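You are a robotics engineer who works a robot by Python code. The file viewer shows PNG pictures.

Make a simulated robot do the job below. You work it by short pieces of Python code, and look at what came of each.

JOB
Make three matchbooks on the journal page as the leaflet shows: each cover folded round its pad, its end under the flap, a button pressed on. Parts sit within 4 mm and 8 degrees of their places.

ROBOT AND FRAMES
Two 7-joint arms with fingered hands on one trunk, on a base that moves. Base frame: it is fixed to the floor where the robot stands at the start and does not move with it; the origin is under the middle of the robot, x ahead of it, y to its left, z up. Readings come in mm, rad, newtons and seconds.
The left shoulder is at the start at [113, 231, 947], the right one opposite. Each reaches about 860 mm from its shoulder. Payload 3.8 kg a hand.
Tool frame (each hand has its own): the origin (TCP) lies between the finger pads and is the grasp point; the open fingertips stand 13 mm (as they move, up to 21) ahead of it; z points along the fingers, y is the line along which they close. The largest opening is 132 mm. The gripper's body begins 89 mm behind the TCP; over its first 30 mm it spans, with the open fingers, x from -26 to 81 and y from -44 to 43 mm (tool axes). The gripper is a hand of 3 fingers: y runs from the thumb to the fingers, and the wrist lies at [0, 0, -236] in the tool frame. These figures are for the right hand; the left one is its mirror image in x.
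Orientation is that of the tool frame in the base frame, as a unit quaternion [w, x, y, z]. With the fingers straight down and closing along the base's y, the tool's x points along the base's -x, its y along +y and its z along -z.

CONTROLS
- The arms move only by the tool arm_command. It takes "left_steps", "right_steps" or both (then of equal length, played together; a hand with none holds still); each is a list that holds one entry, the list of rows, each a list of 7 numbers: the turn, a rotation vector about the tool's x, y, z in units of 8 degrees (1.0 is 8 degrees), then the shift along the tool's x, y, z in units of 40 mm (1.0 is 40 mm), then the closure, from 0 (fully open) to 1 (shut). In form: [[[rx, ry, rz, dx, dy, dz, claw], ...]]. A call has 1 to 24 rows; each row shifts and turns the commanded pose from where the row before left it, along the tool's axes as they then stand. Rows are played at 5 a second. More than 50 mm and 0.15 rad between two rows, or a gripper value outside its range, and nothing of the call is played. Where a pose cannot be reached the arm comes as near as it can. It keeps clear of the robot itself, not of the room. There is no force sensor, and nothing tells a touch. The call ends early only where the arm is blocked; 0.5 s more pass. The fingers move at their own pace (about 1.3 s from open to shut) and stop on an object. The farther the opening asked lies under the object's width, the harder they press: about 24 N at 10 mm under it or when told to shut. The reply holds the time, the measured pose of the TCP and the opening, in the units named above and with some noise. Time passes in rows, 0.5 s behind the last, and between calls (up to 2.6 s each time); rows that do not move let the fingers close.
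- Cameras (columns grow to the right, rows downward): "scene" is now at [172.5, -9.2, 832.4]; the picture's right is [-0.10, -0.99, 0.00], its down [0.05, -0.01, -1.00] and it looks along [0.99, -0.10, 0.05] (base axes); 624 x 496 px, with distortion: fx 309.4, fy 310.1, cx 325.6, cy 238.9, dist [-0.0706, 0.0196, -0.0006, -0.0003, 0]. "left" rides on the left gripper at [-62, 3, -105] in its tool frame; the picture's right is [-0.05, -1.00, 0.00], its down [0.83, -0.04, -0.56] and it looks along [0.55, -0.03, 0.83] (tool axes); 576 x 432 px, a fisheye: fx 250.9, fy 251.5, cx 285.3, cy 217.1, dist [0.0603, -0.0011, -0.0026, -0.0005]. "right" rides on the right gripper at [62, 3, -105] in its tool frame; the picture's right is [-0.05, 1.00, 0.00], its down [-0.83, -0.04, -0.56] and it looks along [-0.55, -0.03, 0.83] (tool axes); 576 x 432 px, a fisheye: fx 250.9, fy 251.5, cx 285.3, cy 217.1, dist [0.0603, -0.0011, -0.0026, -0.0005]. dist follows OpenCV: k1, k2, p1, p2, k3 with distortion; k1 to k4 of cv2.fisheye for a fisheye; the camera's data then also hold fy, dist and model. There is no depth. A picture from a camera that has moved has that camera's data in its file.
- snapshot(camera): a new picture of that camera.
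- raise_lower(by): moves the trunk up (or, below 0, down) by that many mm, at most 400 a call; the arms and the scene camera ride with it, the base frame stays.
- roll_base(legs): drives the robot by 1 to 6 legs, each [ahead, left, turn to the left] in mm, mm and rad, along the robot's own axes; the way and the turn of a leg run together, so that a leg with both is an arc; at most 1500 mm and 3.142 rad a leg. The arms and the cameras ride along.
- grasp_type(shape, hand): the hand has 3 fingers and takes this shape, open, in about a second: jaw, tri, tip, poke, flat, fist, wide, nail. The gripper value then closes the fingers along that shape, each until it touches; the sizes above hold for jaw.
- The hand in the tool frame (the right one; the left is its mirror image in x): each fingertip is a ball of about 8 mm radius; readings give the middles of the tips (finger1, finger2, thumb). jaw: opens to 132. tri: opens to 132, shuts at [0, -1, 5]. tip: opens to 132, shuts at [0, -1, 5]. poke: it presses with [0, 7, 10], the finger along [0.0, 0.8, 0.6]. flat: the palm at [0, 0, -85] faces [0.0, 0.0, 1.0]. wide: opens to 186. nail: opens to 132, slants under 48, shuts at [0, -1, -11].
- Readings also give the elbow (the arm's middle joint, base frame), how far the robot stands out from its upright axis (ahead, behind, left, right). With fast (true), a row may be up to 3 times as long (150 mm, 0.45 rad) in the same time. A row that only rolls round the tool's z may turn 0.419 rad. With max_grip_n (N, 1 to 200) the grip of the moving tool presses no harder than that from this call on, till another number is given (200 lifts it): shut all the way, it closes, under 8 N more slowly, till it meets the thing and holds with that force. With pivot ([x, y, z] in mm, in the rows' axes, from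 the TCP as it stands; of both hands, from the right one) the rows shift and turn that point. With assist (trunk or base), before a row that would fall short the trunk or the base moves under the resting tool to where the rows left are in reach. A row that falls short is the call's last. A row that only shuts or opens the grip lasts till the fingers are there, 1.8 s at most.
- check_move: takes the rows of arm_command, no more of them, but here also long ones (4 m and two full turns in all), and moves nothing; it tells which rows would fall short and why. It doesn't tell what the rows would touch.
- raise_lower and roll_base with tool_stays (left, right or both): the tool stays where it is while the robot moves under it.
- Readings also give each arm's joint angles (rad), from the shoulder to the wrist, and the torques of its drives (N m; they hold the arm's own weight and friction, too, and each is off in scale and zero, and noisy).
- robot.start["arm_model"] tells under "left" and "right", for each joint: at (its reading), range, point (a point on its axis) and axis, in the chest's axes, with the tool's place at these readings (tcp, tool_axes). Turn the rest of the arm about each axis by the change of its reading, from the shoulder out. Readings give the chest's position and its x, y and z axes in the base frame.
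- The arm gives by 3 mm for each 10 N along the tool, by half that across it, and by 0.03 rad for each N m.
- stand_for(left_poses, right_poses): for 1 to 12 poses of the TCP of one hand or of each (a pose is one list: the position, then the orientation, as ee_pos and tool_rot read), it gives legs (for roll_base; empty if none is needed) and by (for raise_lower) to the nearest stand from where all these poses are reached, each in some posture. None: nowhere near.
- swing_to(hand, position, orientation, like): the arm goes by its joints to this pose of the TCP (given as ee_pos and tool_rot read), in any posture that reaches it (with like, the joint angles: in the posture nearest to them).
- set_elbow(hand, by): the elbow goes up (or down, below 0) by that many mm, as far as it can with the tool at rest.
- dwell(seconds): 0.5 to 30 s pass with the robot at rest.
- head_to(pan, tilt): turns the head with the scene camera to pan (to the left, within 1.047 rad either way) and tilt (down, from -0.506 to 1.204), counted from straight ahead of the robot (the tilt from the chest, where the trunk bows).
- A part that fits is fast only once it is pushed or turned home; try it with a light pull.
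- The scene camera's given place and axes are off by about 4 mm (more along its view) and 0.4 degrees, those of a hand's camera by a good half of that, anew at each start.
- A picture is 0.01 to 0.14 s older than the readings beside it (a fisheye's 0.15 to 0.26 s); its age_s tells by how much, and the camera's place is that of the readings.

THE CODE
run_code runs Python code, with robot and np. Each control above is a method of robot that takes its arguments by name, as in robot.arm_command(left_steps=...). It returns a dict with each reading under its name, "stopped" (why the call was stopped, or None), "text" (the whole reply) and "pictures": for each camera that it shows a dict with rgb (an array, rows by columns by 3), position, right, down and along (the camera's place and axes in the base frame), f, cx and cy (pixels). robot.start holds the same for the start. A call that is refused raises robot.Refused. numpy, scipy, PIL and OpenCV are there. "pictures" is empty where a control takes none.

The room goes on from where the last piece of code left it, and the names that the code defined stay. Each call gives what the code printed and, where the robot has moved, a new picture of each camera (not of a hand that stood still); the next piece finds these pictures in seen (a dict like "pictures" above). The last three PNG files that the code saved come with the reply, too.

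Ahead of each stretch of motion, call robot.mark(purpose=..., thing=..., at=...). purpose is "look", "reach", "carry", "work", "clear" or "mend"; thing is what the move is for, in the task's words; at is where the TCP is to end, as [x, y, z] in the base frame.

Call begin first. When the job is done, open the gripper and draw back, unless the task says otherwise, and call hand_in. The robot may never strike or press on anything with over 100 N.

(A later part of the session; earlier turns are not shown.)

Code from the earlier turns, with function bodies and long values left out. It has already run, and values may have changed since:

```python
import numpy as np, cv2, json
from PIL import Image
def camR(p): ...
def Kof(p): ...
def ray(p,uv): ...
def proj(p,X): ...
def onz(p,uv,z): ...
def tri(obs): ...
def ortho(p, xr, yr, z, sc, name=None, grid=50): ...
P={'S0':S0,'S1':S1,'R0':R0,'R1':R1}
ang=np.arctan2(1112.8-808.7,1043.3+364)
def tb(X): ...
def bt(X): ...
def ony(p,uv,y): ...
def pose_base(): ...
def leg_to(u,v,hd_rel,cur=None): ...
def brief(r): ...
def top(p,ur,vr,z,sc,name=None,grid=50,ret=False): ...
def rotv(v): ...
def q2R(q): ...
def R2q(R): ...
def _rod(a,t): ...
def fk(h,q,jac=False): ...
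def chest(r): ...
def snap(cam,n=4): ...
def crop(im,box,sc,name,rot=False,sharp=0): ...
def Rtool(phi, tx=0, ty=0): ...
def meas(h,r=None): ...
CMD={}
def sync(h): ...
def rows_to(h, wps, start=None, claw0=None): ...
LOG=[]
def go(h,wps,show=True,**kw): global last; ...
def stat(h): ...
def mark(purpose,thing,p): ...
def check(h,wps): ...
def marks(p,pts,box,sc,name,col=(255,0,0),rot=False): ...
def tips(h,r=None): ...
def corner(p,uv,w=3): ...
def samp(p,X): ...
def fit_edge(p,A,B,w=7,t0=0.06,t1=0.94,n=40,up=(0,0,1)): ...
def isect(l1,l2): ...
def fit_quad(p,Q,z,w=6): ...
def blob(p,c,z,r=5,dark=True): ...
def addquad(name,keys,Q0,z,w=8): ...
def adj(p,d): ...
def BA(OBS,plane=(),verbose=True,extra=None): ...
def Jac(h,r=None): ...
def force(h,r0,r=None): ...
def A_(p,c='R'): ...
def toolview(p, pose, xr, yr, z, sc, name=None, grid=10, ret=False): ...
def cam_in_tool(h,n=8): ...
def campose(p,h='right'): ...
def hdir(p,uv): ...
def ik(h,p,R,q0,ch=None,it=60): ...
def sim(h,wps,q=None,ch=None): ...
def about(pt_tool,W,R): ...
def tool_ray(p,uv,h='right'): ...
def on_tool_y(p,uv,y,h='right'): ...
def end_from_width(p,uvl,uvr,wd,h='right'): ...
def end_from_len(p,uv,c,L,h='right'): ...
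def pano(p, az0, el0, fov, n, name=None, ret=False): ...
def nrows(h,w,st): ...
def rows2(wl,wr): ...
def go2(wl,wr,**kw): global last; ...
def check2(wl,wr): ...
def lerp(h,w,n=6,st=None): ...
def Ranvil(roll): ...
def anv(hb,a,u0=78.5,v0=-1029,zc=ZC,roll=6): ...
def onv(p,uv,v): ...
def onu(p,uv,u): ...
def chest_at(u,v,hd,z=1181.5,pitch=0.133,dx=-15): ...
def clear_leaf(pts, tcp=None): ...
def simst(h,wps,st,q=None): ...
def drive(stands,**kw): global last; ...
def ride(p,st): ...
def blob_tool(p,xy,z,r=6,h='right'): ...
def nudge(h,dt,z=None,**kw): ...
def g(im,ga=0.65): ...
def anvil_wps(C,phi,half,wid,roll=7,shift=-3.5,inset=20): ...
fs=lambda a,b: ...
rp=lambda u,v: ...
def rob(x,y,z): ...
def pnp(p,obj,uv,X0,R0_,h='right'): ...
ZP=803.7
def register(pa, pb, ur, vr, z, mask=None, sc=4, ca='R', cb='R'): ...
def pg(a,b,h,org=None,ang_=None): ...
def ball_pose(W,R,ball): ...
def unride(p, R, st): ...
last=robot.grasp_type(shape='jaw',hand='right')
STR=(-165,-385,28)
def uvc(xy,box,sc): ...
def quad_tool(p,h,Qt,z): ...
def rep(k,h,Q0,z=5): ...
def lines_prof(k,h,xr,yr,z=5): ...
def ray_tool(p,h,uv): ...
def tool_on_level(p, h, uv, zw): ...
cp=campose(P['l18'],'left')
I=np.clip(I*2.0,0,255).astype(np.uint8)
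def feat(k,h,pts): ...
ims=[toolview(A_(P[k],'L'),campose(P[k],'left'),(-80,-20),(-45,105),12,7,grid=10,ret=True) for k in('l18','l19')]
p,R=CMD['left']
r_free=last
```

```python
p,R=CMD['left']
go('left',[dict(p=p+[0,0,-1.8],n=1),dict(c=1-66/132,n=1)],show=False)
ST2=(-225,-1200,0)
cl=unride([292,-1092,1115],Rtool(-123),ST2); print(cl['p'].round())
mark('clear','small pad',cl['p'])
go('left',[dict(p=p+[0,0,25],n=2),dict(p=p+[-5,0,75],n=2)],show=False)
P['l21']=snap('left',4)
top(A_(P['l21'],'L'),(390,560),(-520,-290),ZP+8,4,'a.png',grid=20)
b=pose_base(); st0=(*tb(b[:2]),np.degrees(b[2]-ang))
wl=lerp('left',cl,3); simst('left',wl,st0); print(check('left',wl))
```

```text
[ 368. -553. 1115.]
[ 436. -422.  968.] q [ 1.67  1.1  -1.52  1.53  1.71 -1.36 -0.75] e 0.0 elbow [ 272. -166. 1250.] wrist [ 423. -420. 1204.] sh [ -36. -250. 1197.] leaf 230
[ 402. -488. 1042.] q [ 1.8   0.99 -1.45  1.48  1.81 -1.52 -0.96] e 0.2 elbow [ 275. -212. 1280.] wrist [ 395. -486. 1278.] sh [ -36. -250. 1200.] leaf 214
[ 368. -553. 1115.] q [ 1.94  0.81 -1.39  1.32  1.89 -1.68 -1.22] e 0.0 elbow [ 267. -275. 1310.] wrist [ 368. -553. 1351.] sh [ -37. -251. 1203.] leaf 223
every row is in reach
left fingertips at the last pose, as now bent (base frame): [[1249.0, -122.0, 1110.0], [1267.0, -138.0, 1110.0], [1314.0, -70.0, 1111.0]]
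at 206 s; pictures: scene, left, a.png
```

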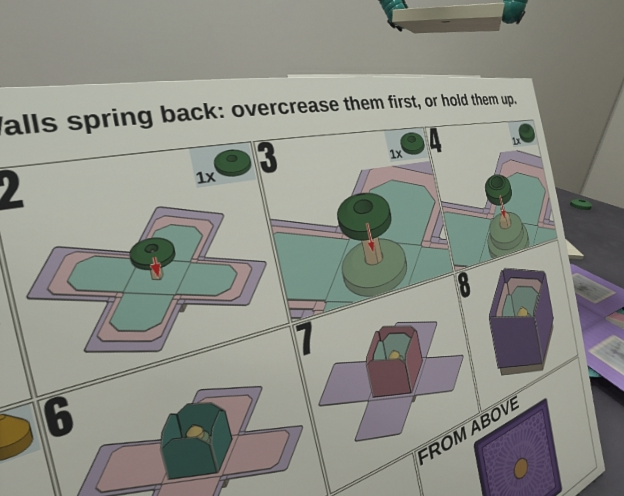

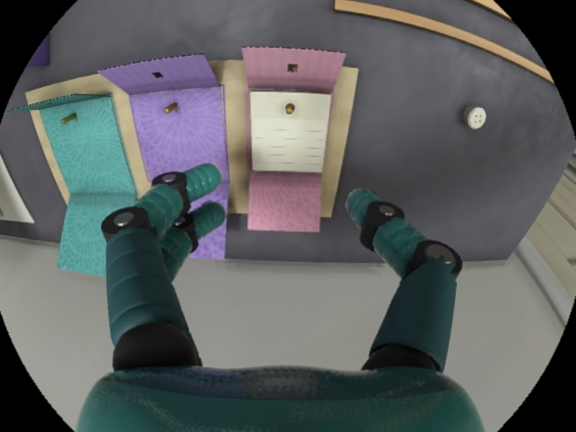

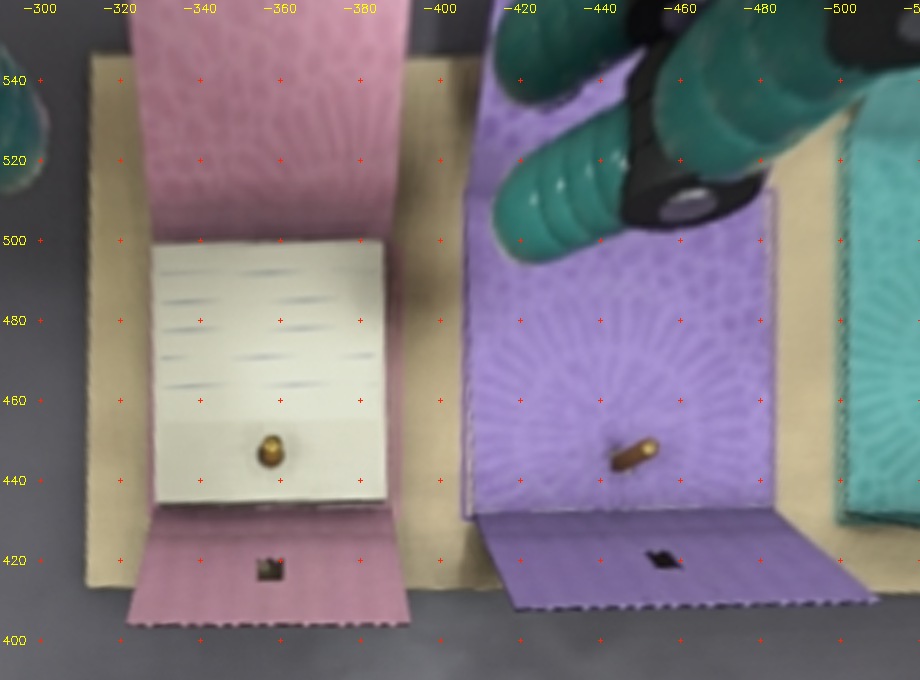

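```python
go('left',[dict(w,c=1-105/132*1.0 if i==2 else 0.35) for i,w in enumerate(wl)],show=False)
mark('carry','medium pad',[481,-447,816])
drive([STR])
last=robot.set_elbow(hand='right',by=60); LOG.append(last); stat('right')
b=pose_base(); st0=(*tb(b[:2]),np.degrees(b[2]-ang))
P['r9']=snap('right',4)
print(lines_prof('r9','right',(-29,26),(-32,-6)).round(2))
top(A_(P['r9'],'R'),(360,600),(-640,-260),ZP,3,'a.png',grid=20)
simst('right',lerp('right',dict(p=[497,-447,860],R=Rtool(89.5)),4)+[dict(p=[481,-447,816],R=Rtool(89.5))],st0)
```

```text
t 211.2 stopped None base uv [-168.3 -389.7] hd 27.5 chest z 1181.5 out [572.0, 280.0, 397.0, 422.0]
  left tcp [ 241.   -49.  1115.4] open 103.9 jaw q [1.93, 0.803, -1.375, 1.292, 1.881, -1.689, -1.229] elbow [ -40.   48. 1305.]
  right tcp [ 325.5 -265.7 1114.8] open 68.3 jaw q [1.782, 0.846, -1.122, 1.449, 1.761, -1.815, -0.056] elbow [ 279. -550. 1275.]
t 212.5 right tcp [ 325.6 -265.7 1114.6] err [ 0.1  0.1 -0.2] roterr [0. 0. 0.] open 68.2 tips [[12.3, 39.1, 5.6], [-12.2, 38.8, 5.1], [-0.7, -46.5, 3.7]] 
   q [1.998, 0.901, -1.484, 1.452, 1.97, -1.607, -0.119] tau [16.22, 3.71, 6.97, -0.22, -0.2, -0.09, 0.11] elbow [ 262. -559. 1326.] chest [-181. -396. 1182.]
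[-25.55 -18.51 -11.61  -4.72   2.18   9.05  15.93  22.81]
[ 368. -311. 1051.] q [ 1.87  0.99 -1.53  1.49  1.89 -1.51 -0.22] e 0.1 elbow [ 274. -595. 1297.] wrist [ 369. -312. 1287.] sh [ -35. -586. 1201.] leaf 195
[ 411. -356.  987.] q [ 1.74  1.05 -1.57  1.46  1.82 -1.41 -0.36] e 0.1 elbow [ 280. -622. 1265.] wrist [ 411. -357. 1224.] sh [ -35. -586. 1199.] leaf 178
[ 454. -402.  924.] q [ 1.61  1.07 -1.6   1.34  1.78 -1.31 -0.52] e 0.1 elbow [ 284. -637. 1231.] wrist [ 454. -402. 1160.] sh [ -34. -587. 1196.] leaf 155
[ 497. -447.  860.] q [ 1.48  1.03 -1.6   1.11  1.79 -1.22 -0.73] e 0.0 elbow [ 286. -636. 1192.] wrist [ 497. -447. 1096.] sh [ -34. -588. 1194.] leaf 126
[ 481 -447  816] q [ 1.42  1.01 -1.63  1.15  1.76 -1.14 -0.68] e 0.0 elbow [ 285. -638. 1173.] wrist [ 481. -447. 1052.] sh [ -34. -588. 1193.] leaf 112
at 212 s; pictures: scene, right, left, a.png
```

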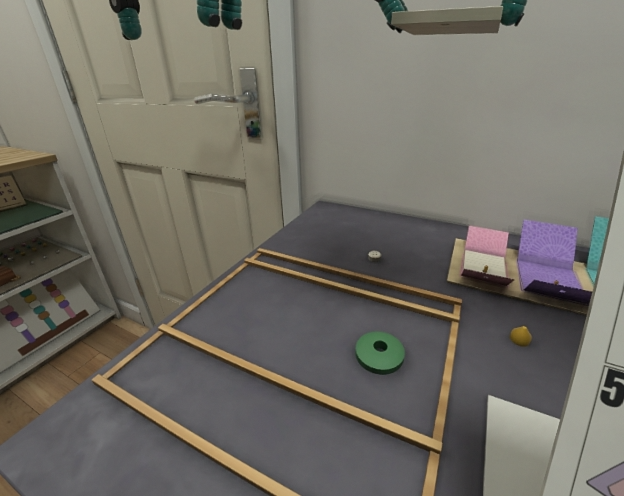

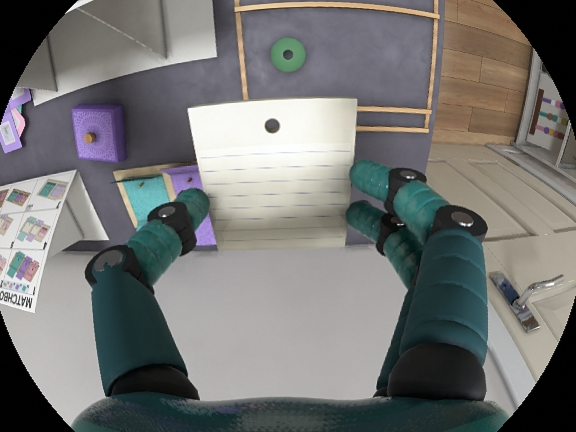

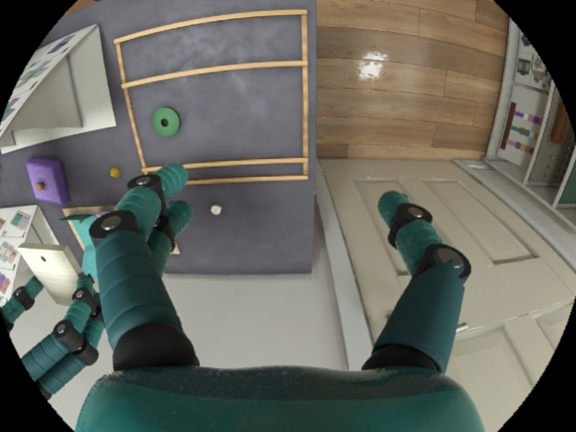

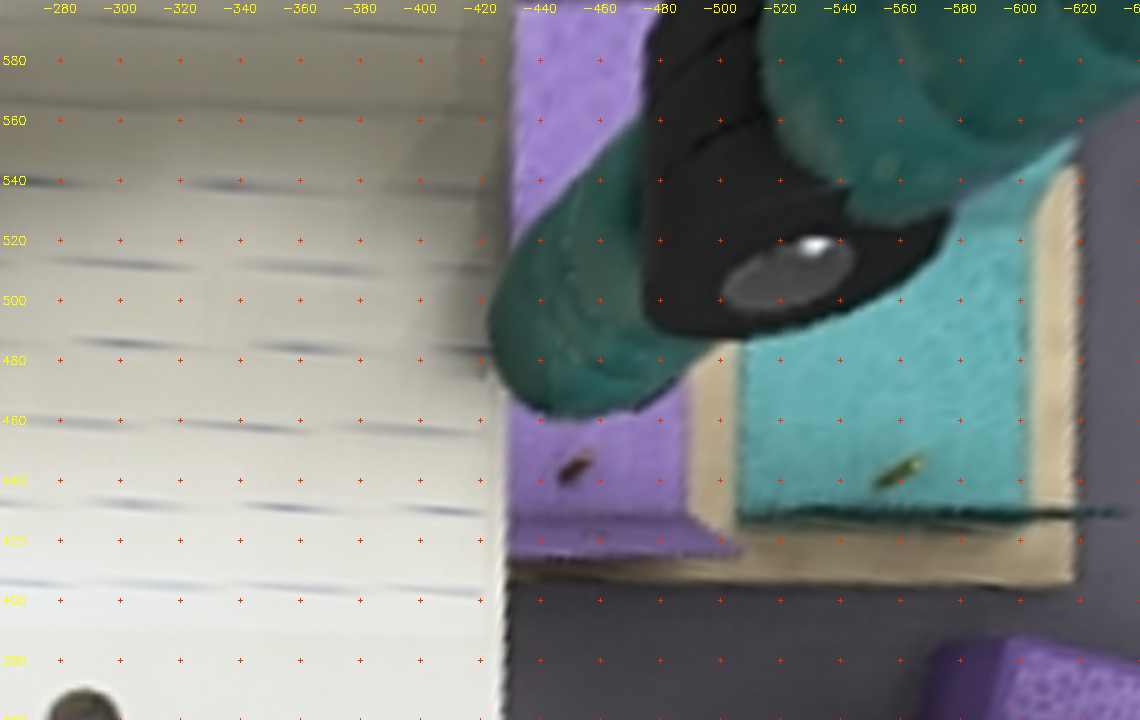

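```python
Rm=Rtool(90.1)
pv=about((53,-4.3,24),[441.5,-448,821.2],Rm)
go('right',[dict(p=pv+[-8,8,50],R=Rm),dict(p=pv,n=2)])
P['r10']=snap('right',5)
cp=campose(P['r10'],'right'); toolview(A_(P['r10'],'R'),cp,(15,95),(-55,55),24,10,'a.png',grid=5)
top(A_(P['r10'],'R'),(390,560),(-560,-340),ZP,5,'b.png',grid=20)
```

```text
t 214.9 right tcp [ 493.6 -443.9  846. ] err [-0.9 -0.3  0.8] roterr [ 0.2  0.1 -0.4] open 67.8 tips [[12.3, 39.1, 5.6], [-12.2, 38.8, 5.1], [-0.7, -46.5, 3.7]] 
   q [1.45, 1.019, -1.592, 1.114, 1.773, -1.204, -0.723] tau [16.7, 6.39, 5.79, 0.82, -0.26, 0.09, 0.17] elbow [ 286. -633. 1184.] chest [-181. -396. 1181.]
at 215 s; pictures: scene, right, a.png, b.png
```

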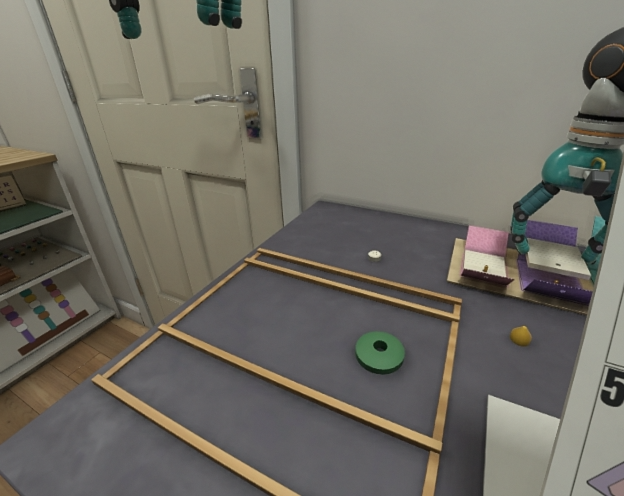

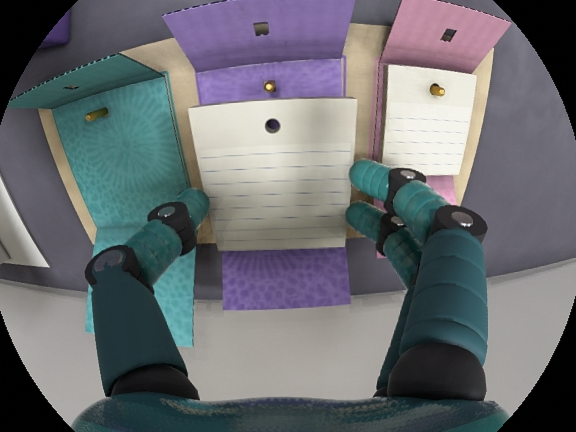

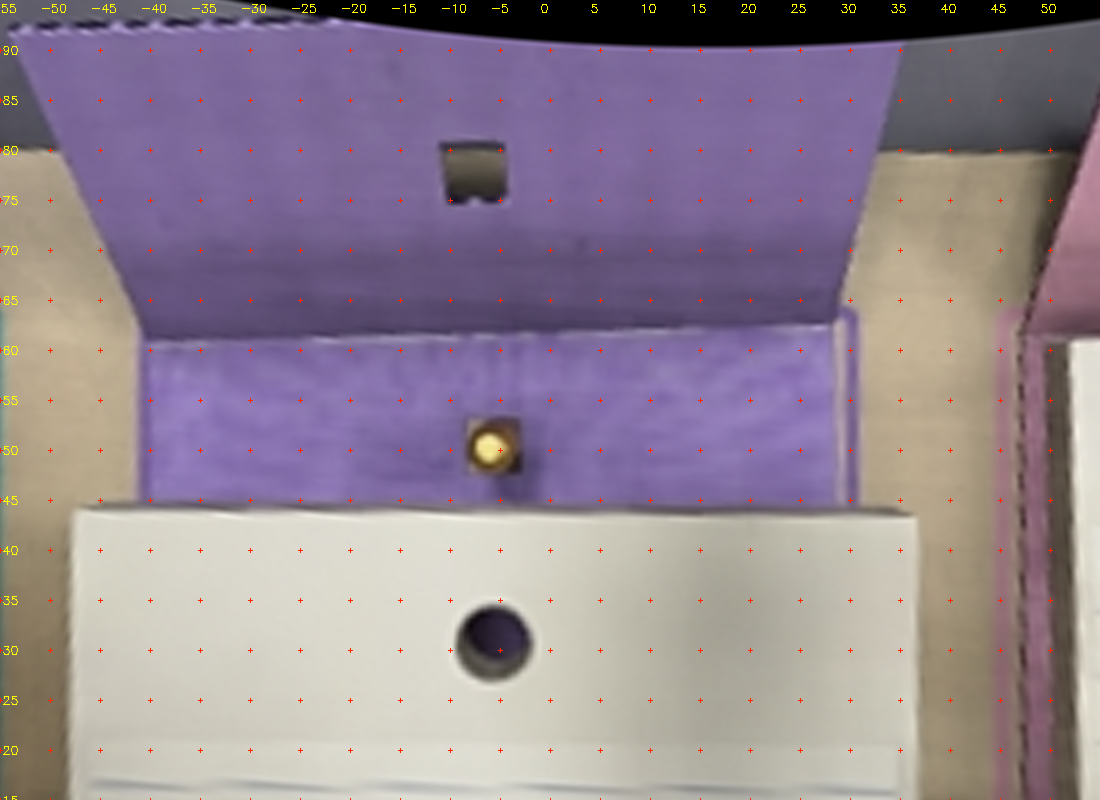

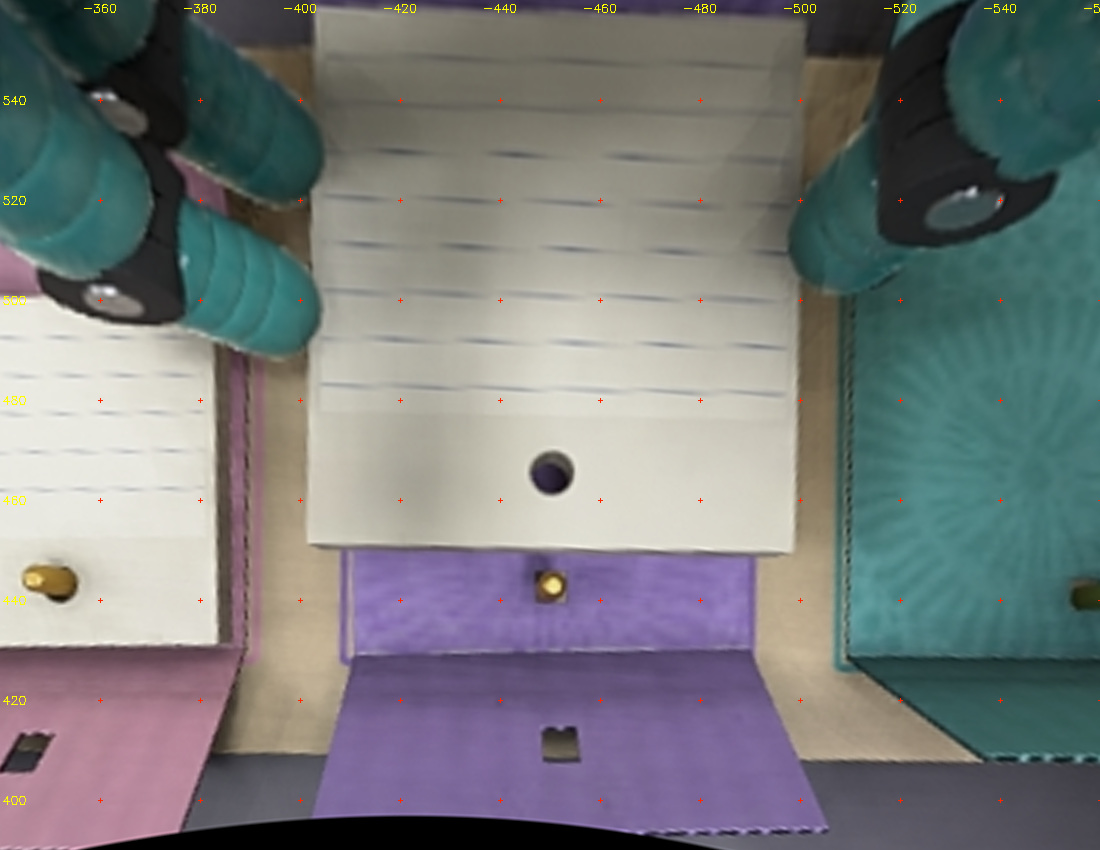

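```python
p,R=CMD['right']; tipw=p+R@np.array([50.2,-6.1,24.8]); Rm=Rtool(90.8)
go('right',[dict(p=about((35.4,-4.3,14),tipw,Rm),R=Rm,n=3)])
P['r11']=snap('right',6)
im=toolview(A_(P['r11'],'R'),campose(P['r11'],'right'),(25,42),(-13,4),12,48,grid=1,ret=True); Image.fromarray(g(im,0.6)).save('a.png')
```

```text
t 215.8 right tcp [ 478.3 -444.6  837.1] err [-1.3  0.5  2.7] roterr [ 0.2 -0.1 -0.1] open 67.7 tips [[12.3, 39.1, 5.6], [-12.2, 38.8, 5.1], [-0.7, -46.5, 3.7]] 
   q [1.456, 1.045, -1.641, 1.199, 1.772, -1.15, -0.686] tau [15.49, 6.21, 6.02, 0.37, -0.2, -0.01, 0.11] elbow [ 283. -641. 1186.] chest [-182. -396. 1182.]
at 216 s; pictures: scene, right, a.png
```

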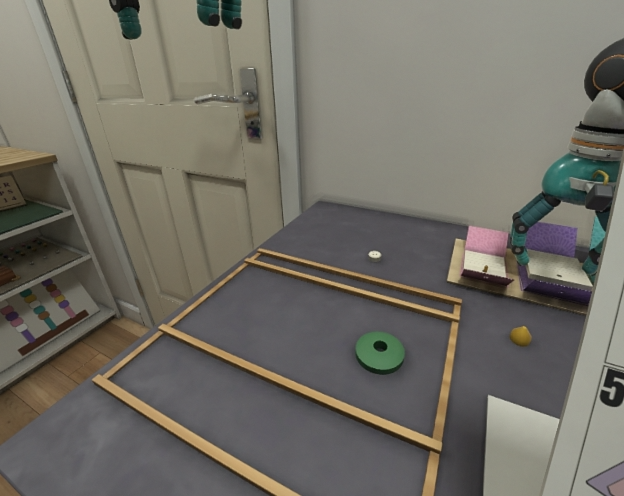

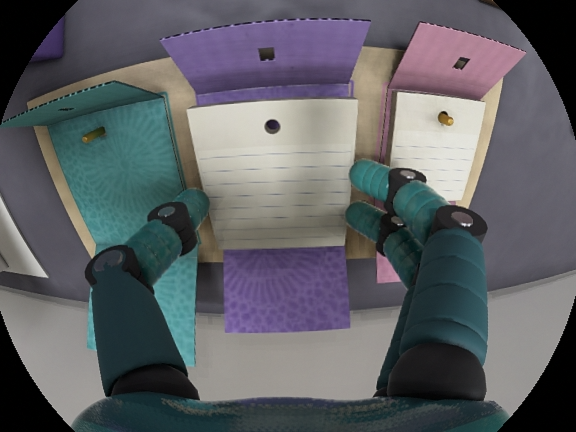

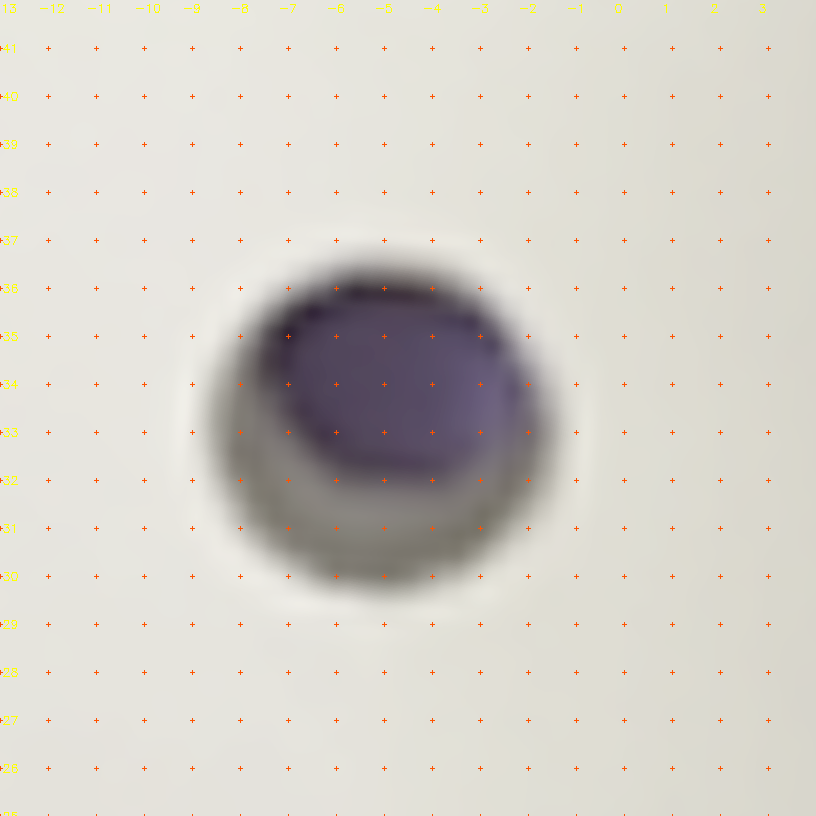

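```python
def reg_cam(k0,k1,h,pts):
    # pts: list of (table point in picture k0's frame, radius); find the shift of the camera k1 (table frame) that fits the patches
    p0=A_(P[k0],h[0].upper()); p1=A_(P[k1],h[0].upper()); obs=[]
    for X,r in pts:
        X=np.array(X,float); gr=np.arange(-r,r+.01,0.25); U,V=np.meshgrid(gr,gr,indexing='ij')
        G=np.stack([U,V,0*U],-1); T=samp(p0,X+G).astype(np.float32)
        gr2=np.arange(-r-6,r+6.01,0.25); U2,V2=np.meshgrid(gr2,gr2,indexing='ij')
        I=samp(p1,X+np.stack([U2,V2,0*U2],-1)).astype(np.float32)
        m=cv2.matchTemplate(I,T,cv2.TM_CCOEFF_NORMED); i,j=np.unravel_index(m.argmax(),m.shape)
        d=np.array([(i-24)*.25,(j-24)*.25,0]); obs.append((X,X+d,m.max()))
    return obs
p0=A_(P['r10'],'R')
tp=tb(onz(p0,np.array([270.5,87.]),821.2)); tp=blob(p0,tp,821.2,2.5); print(tp)
ims=[top(A_(P[k],'R'),(395,480),(-570,-340),821.2,5,grid=10,ret=True) for k in('r10','r11')]
Image.fromarray(np.vstack(ims)).save('a.png')
for k in('r10','r11'):
    pc=A_(P[k],'R'); print(k,tb(pc['position']).round(1),campose(P[k],'right')[0].round(1))
```

```text
[ 441.697 -449.508  821.2  ]
r10 [ 433.  -441.8  949. ] [ 492.  -443.9  847. ]
r11 [ 418.4 -443.1  937.9] [ 477.7 -444.   836. ]
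at 216 s; pictures: a.png
```

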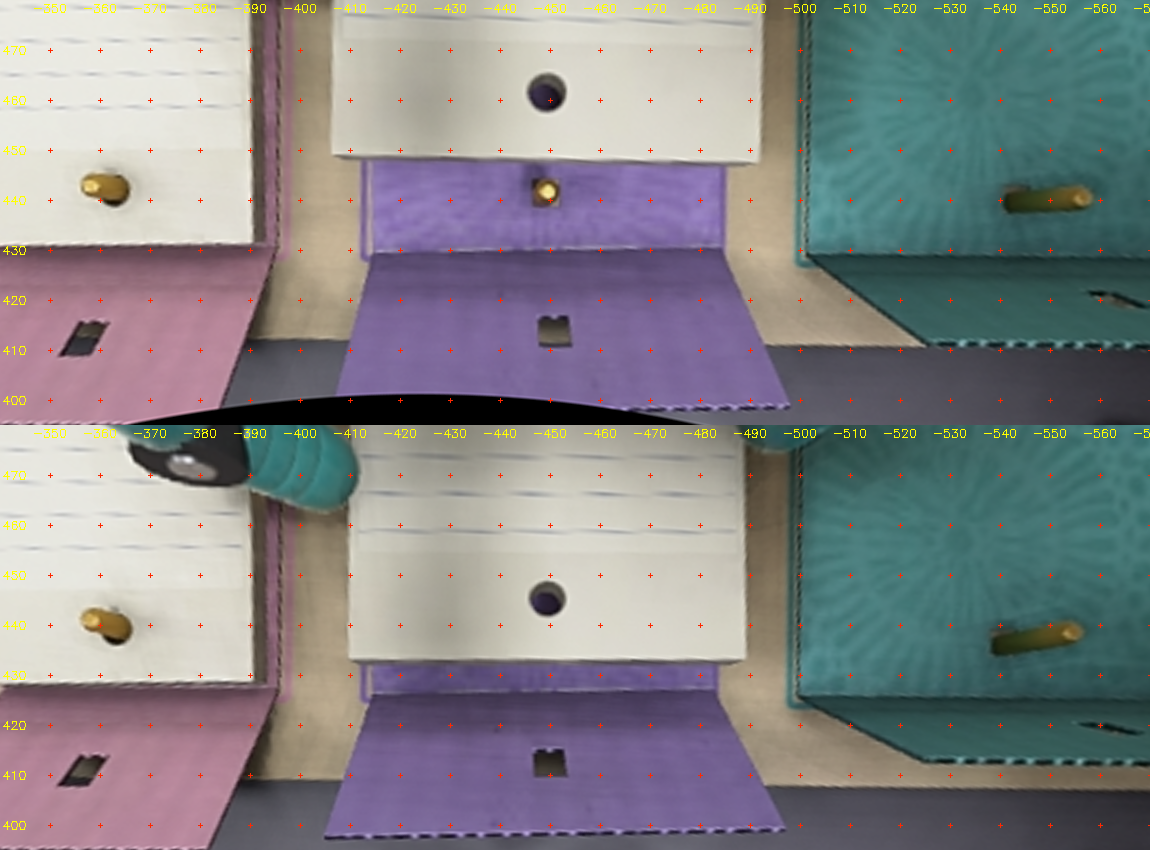

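```python
p,R=CMD['right']
go('right',[dict(p=p+[-2.5,0.3,-2.8],n=1)])
P['r12']=snap('right',6)
im=toolview(A_(P['r12'],'R'),campose(P['r12'],'right'),(25,42),(-13,4),12,48,grid=1,ret=True); Image.fromarray(g(im,0.6)).save('a.png')
```

```text
t 216.5 right tcp [ 474.9 -445.   831.9] err [-2.2 -0.3  0.3] roterr [ 0.2 -0.1 -0. ] open 58.5 tips [[12.3, 35.9, 5.2], [-12.2, 35.4, 5.0], [0.0, -40.3, 3.1]] 
   q [1.45, 1.049, -1.642, 1.213, 1.766, -1.143, -0.677] tau [15.95, 6.03, 5.91, 0.54, -0.23, 0.07, 0.15] elbow [ 286. -643. 1186.] chest [-182. -396. 1182.]
at 216 s; pictures: scene, right, a.png
```

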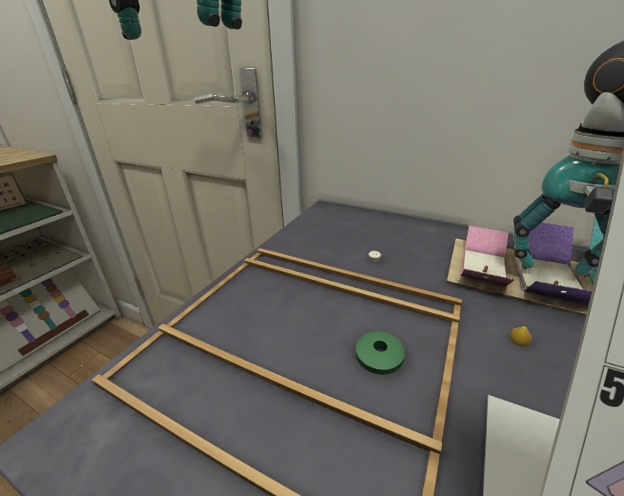

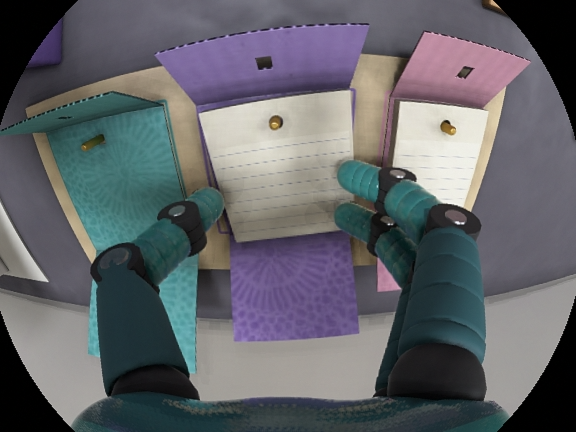

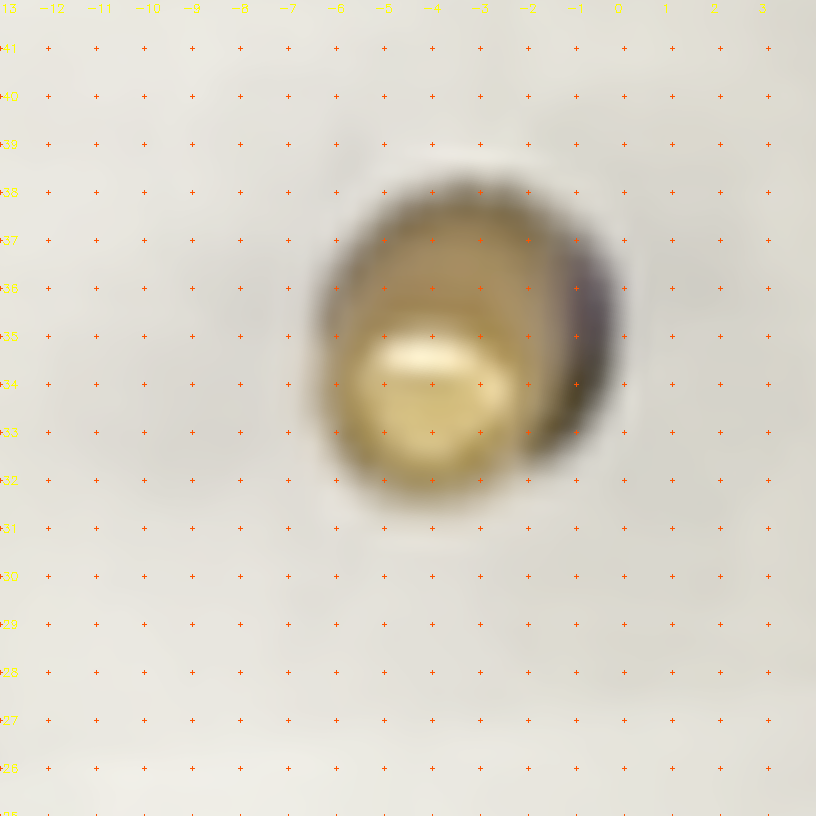

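```python
P['s12']=snap('scene',6); P['r12']=snap('right',6)
crop(g(P['s12']['rgb']),(490,220,610,310),9,'a.png')
top(A_(P['r12'],'R'),(400,540),(-540,-350),812,6,'b.png',grid=10)
Qt=rep('r12','right',[(46,-39),(50,35),(-26,34),(-31,-37)],z=15)
```

```text
r12 tcp z 834.3 [[46.0, -39.5], [47.9, 31.6], [-30.5, 36.1], [-27.8, -34.2]] [71.12 78.48 70.31 73.96]
at 216 s; pictures: a.png, b.png
```

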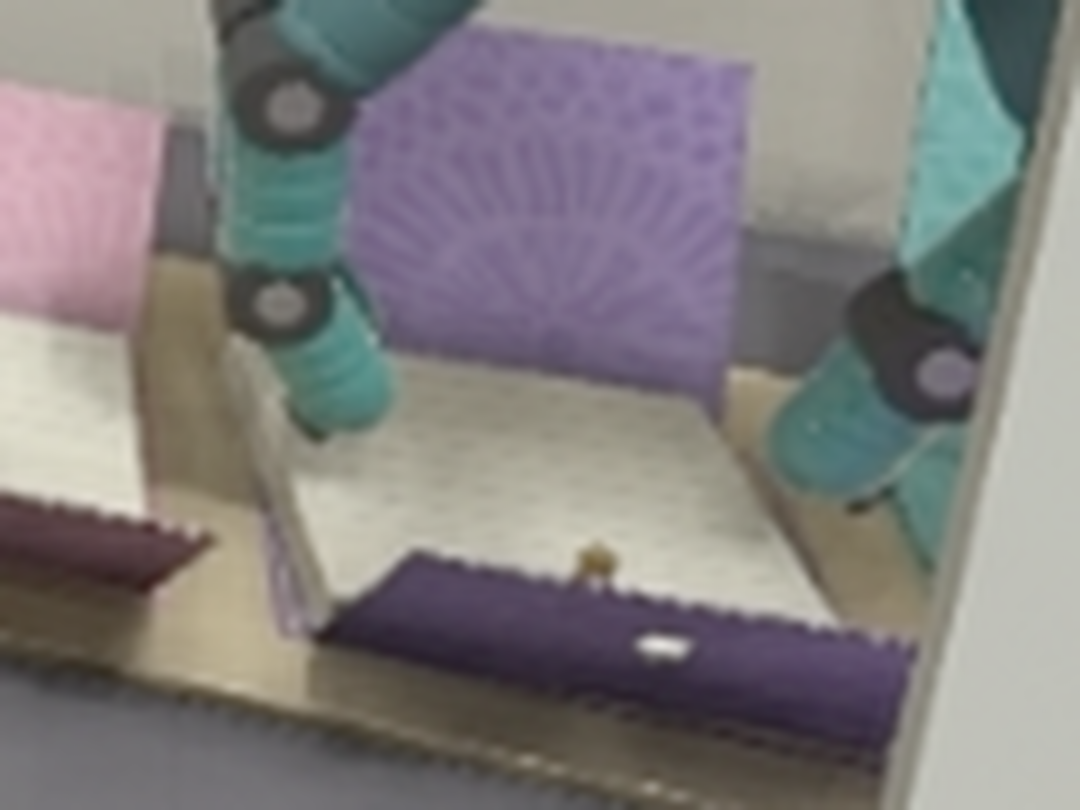

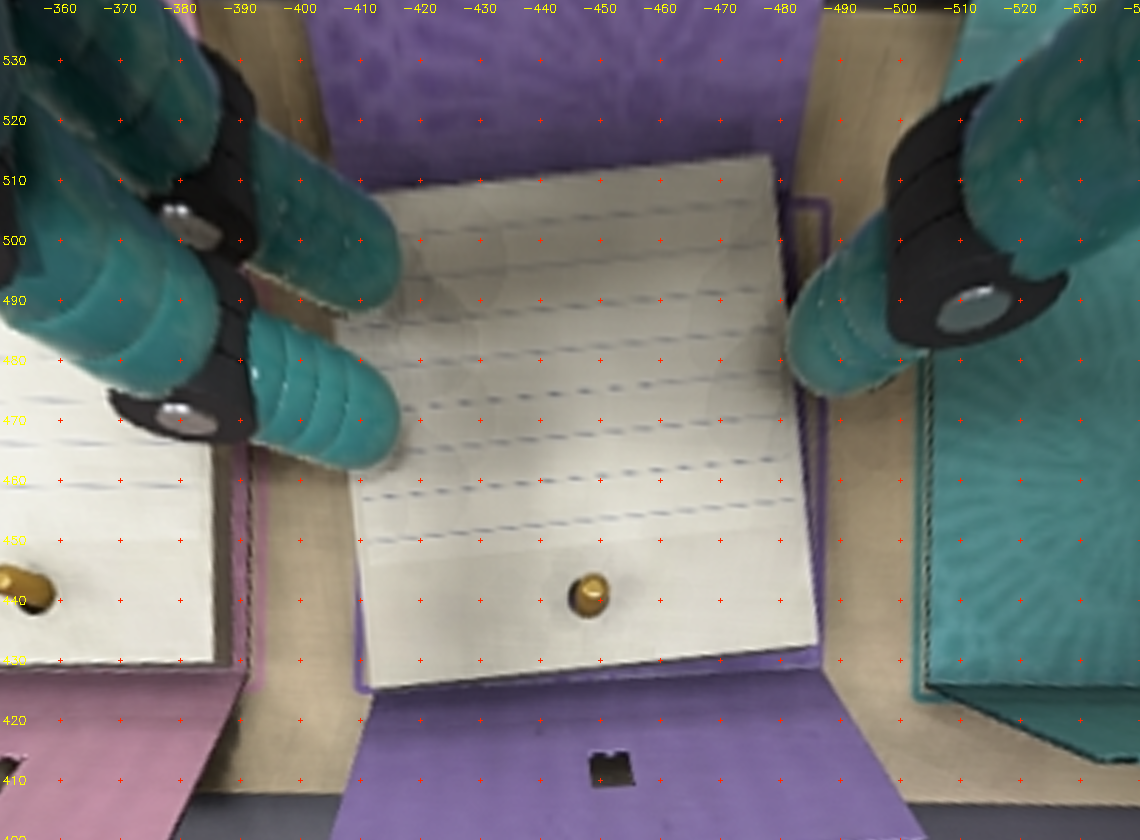

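```python
p,R=CMD['right']; Rm=Rtool(89.3)
mark('mend','medium pad',[p[0]+3,p[1],819])
go('right',[dict(p=p+[3,0,0],R=Rm,c=1-90/132,n=2),dict(p=np.r_[p[0]+3,p[1],818.5],n=2)],show=False)
r_free=last; P['r13']=snap('right',2)
go('right',[dict(c=1-71/132,n=3)],max_grip_n=3)
P['r14']=snap('right',4)
ims=[top(A_(P[k],'R'),(410,530),(-520,-370),812,4,grid=10,ret=True) for k in('r13','r14')]
Image.fromarray(np.hstack(ims)).save('a.png')
```

```text
t 220.0 right tcp [ 478.9 -444.5  820.4] err [-1.2  0.2  1.9] roterr [ 0.2 -0.1 -0.1] open 71.5 tips [[11.7, 42.8, 5.3], [-12.8, 44.1, 6.1], [-0.3, -44.6, 4.9]] 
   q [1.426, 1.023, -1.639, 1.169, 1.763, -1.129, -0.674] tau [16.15, 5.65, 5.58, 0.23, -0.16, -0.11, 0.12] elbow [ 285. -638. 1178.] chest [-182. -396. 1182.]
at 220 s; pictures: scene, right, a.png
```

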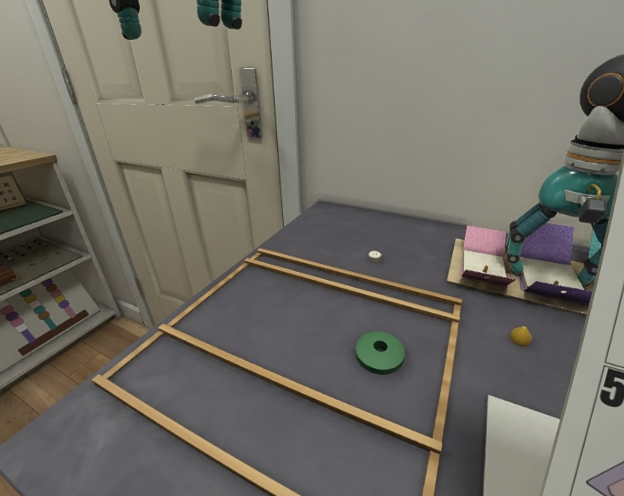

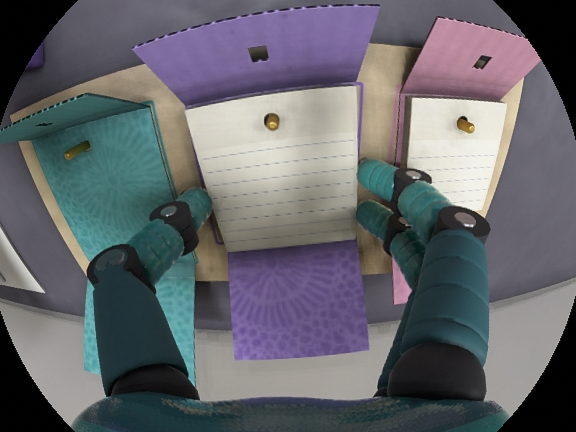

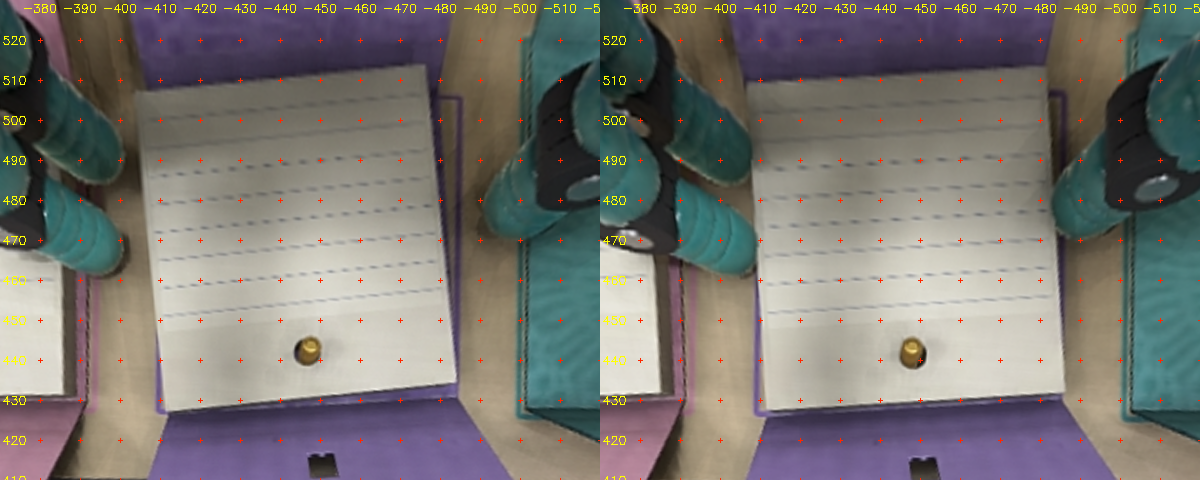

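```python
p,R=CMD['right']
go('right',[dict(p=p+[0,-3.0,0],R=Rtool(87.5),n=2)])
P['r15']=snap('right',4)
top(A_(P['r15'],'R'),(400,540),(-540,-350),812,6,'a.png',grid=10)
```

```text
t 220.9 right tcp [ 478.4 -447.4  820.6] err [-1.8  0.3  2.1] roterr [ 0.2 -0.3 -0.1] open 71.9 tips [[11.7, 42.8, 5.3], [-12.8, 44.1, 6.1], [-0.3, -44.6, 4.9]] 
   q [1.426, 1.03, -1.639, 1.176, 1.763, -1.127, -0.642] tau [15.36, 6.31, 5.51, 0.0, -0.35, -0.29, 0.06] elbow [ 281. -642. 1181.] chest [-181. -396. 1182.]
at 221 s; pictures: scene, a.png
```

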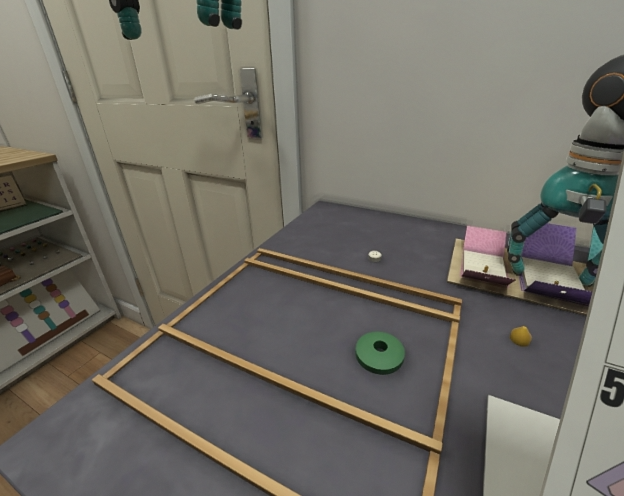

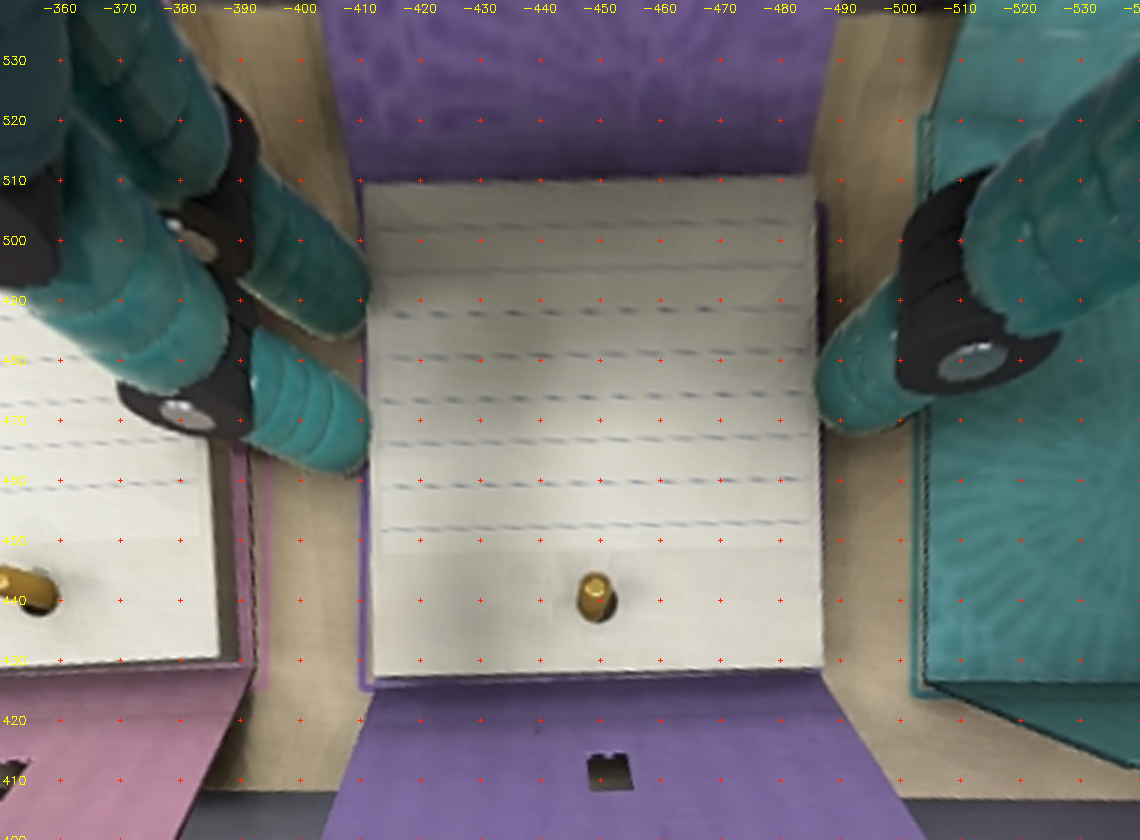

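```python
p,R=CMD['right']
go('right',[dict(p=p+[0,-1.4,0],R=Rtool(86.8),n=1),dict(n=1),dict(c=1-82/132,n=1)],show=False)
p,R=CMD['right']
mark('clear','medium pad',p+[0,0,110])
go('right',[dict(p=p+[0,0,20],n=1),dict(p=p+[10,0,100],R=Rtool(90),c=0.2,n=2)])
P['r16']=snap('right',5)
top(A_(P['r16'],'R'),(395,560),(-630,-300),808,3.6,'a.png',grid=20)
```

```text
t 223.4 right tcp [ 488.3 -448.4  920. ] err [-1.8  0.7  1.5] roterr [ 0.1 -0.  -0.4] open 103.6 tips [[12.0, 59.5, 6.2], [-12.3, 60.1, 6.8], [-0.6, -62.1, 3.8]] 
   q [1.571, 1.117, -1.602, 1.215, 1.813, -1.304, -0.696] tau [16.52, 5.05, 6.38, -0.14, -0.15, -0.11, 0.1] elbow [ 279. -651. 1228.] chest [-182. -396. 1181.]
at 223 s; pictures: scene, right, a.png
```

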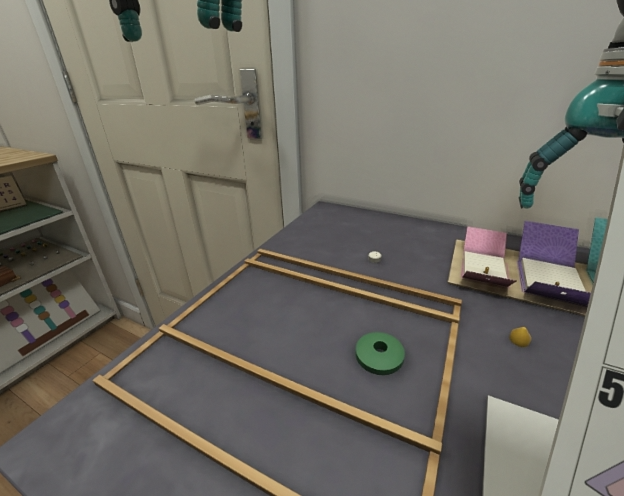

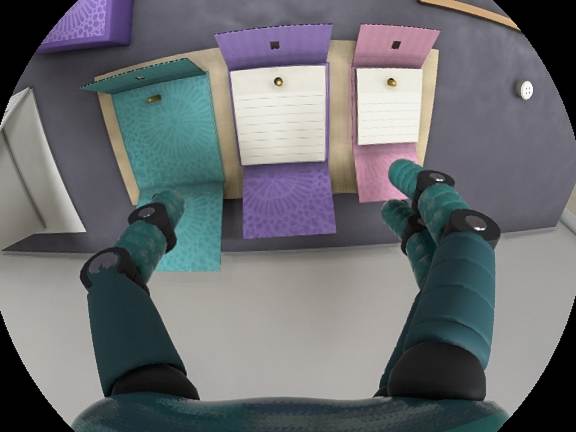

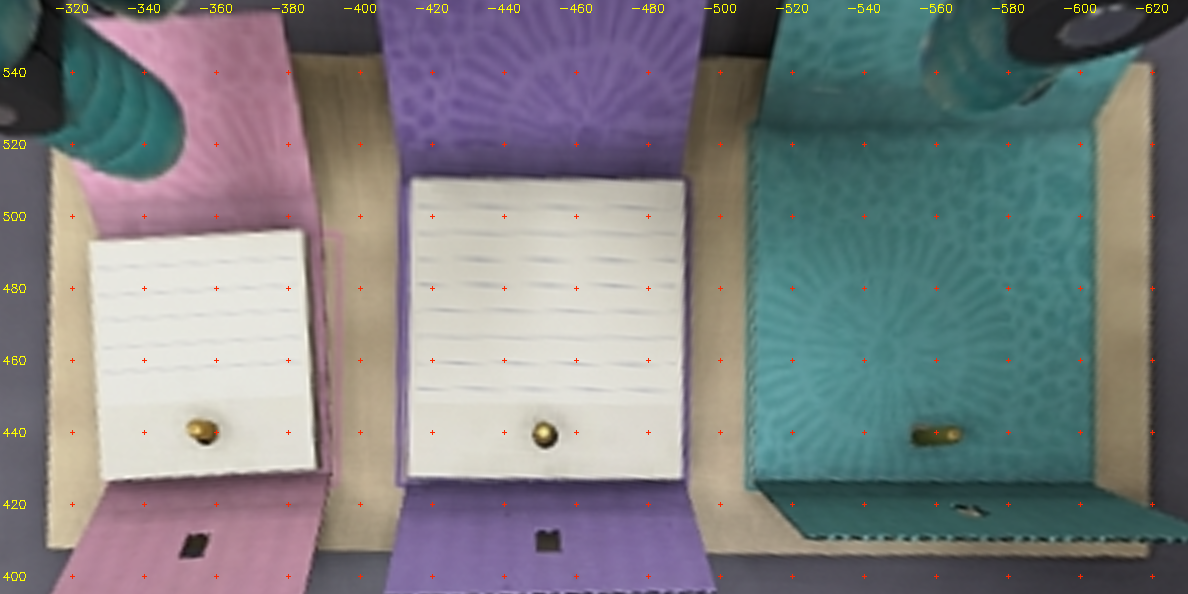

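```python
cr=unride([165,-1320,1115],Rtool(10),ST2); print(cr['p'].round())
b=pose_base(); st0=(*tb(b[:2]),np.degrees(b[2]-ang))
wr=lerp('right',cr,3); wr[0]['p']=wr[0]['p']+[20,0,15]; wr[1]['p']=wr[1]['p']+[20,0,15]
simst('right',wr,st0); print(check('right',wr))
crop(g(P['r5']['rgb']),(450,0,510,45),16,'a.png')
crop(g(P['s7']['rgb']),(312,402,352,442),20,'b.png')
```

```text
[ 233. -316. 1115.]
[ 424. -405.  999.] q [ 1.75  1.17 -1.59  1.5   1.84 -1.41 -0.14] e 0.0 elbow [ 272. -659. 1275.] wrist [ 424. -405. 1235.] sh [ -35. -586. 1199.] leaf 185
[ 339. -360. 1064.] q [ 1.92  1.17 -1.56  1.73  1.92 -1.49  0.44] e 0.0 elbow [ 261. -649. 1315.] wrist [ 339. -360. 1301.] sh [ -36. -585. 1202.] leaf 170
[ 233. -316. 1115.] q [ 2.1   1.07 -1.52  1.9   2.06 -1.5   1.05] e 0.1 elbow [ 247. -615. 1358.] wrist [ 233. -316. 1351.] sh [ -37. -585. 1206.] leaf 154
every row is in reach
right fingertips at the last pose, as now bent (base frame): [[1132.0, 158.0, 1110.0], [1151.0, 142.0, 1110.0], [1062.0, 57.0, 1112.0]]
at 223 s; pictures: scene, a.png, b.png
```

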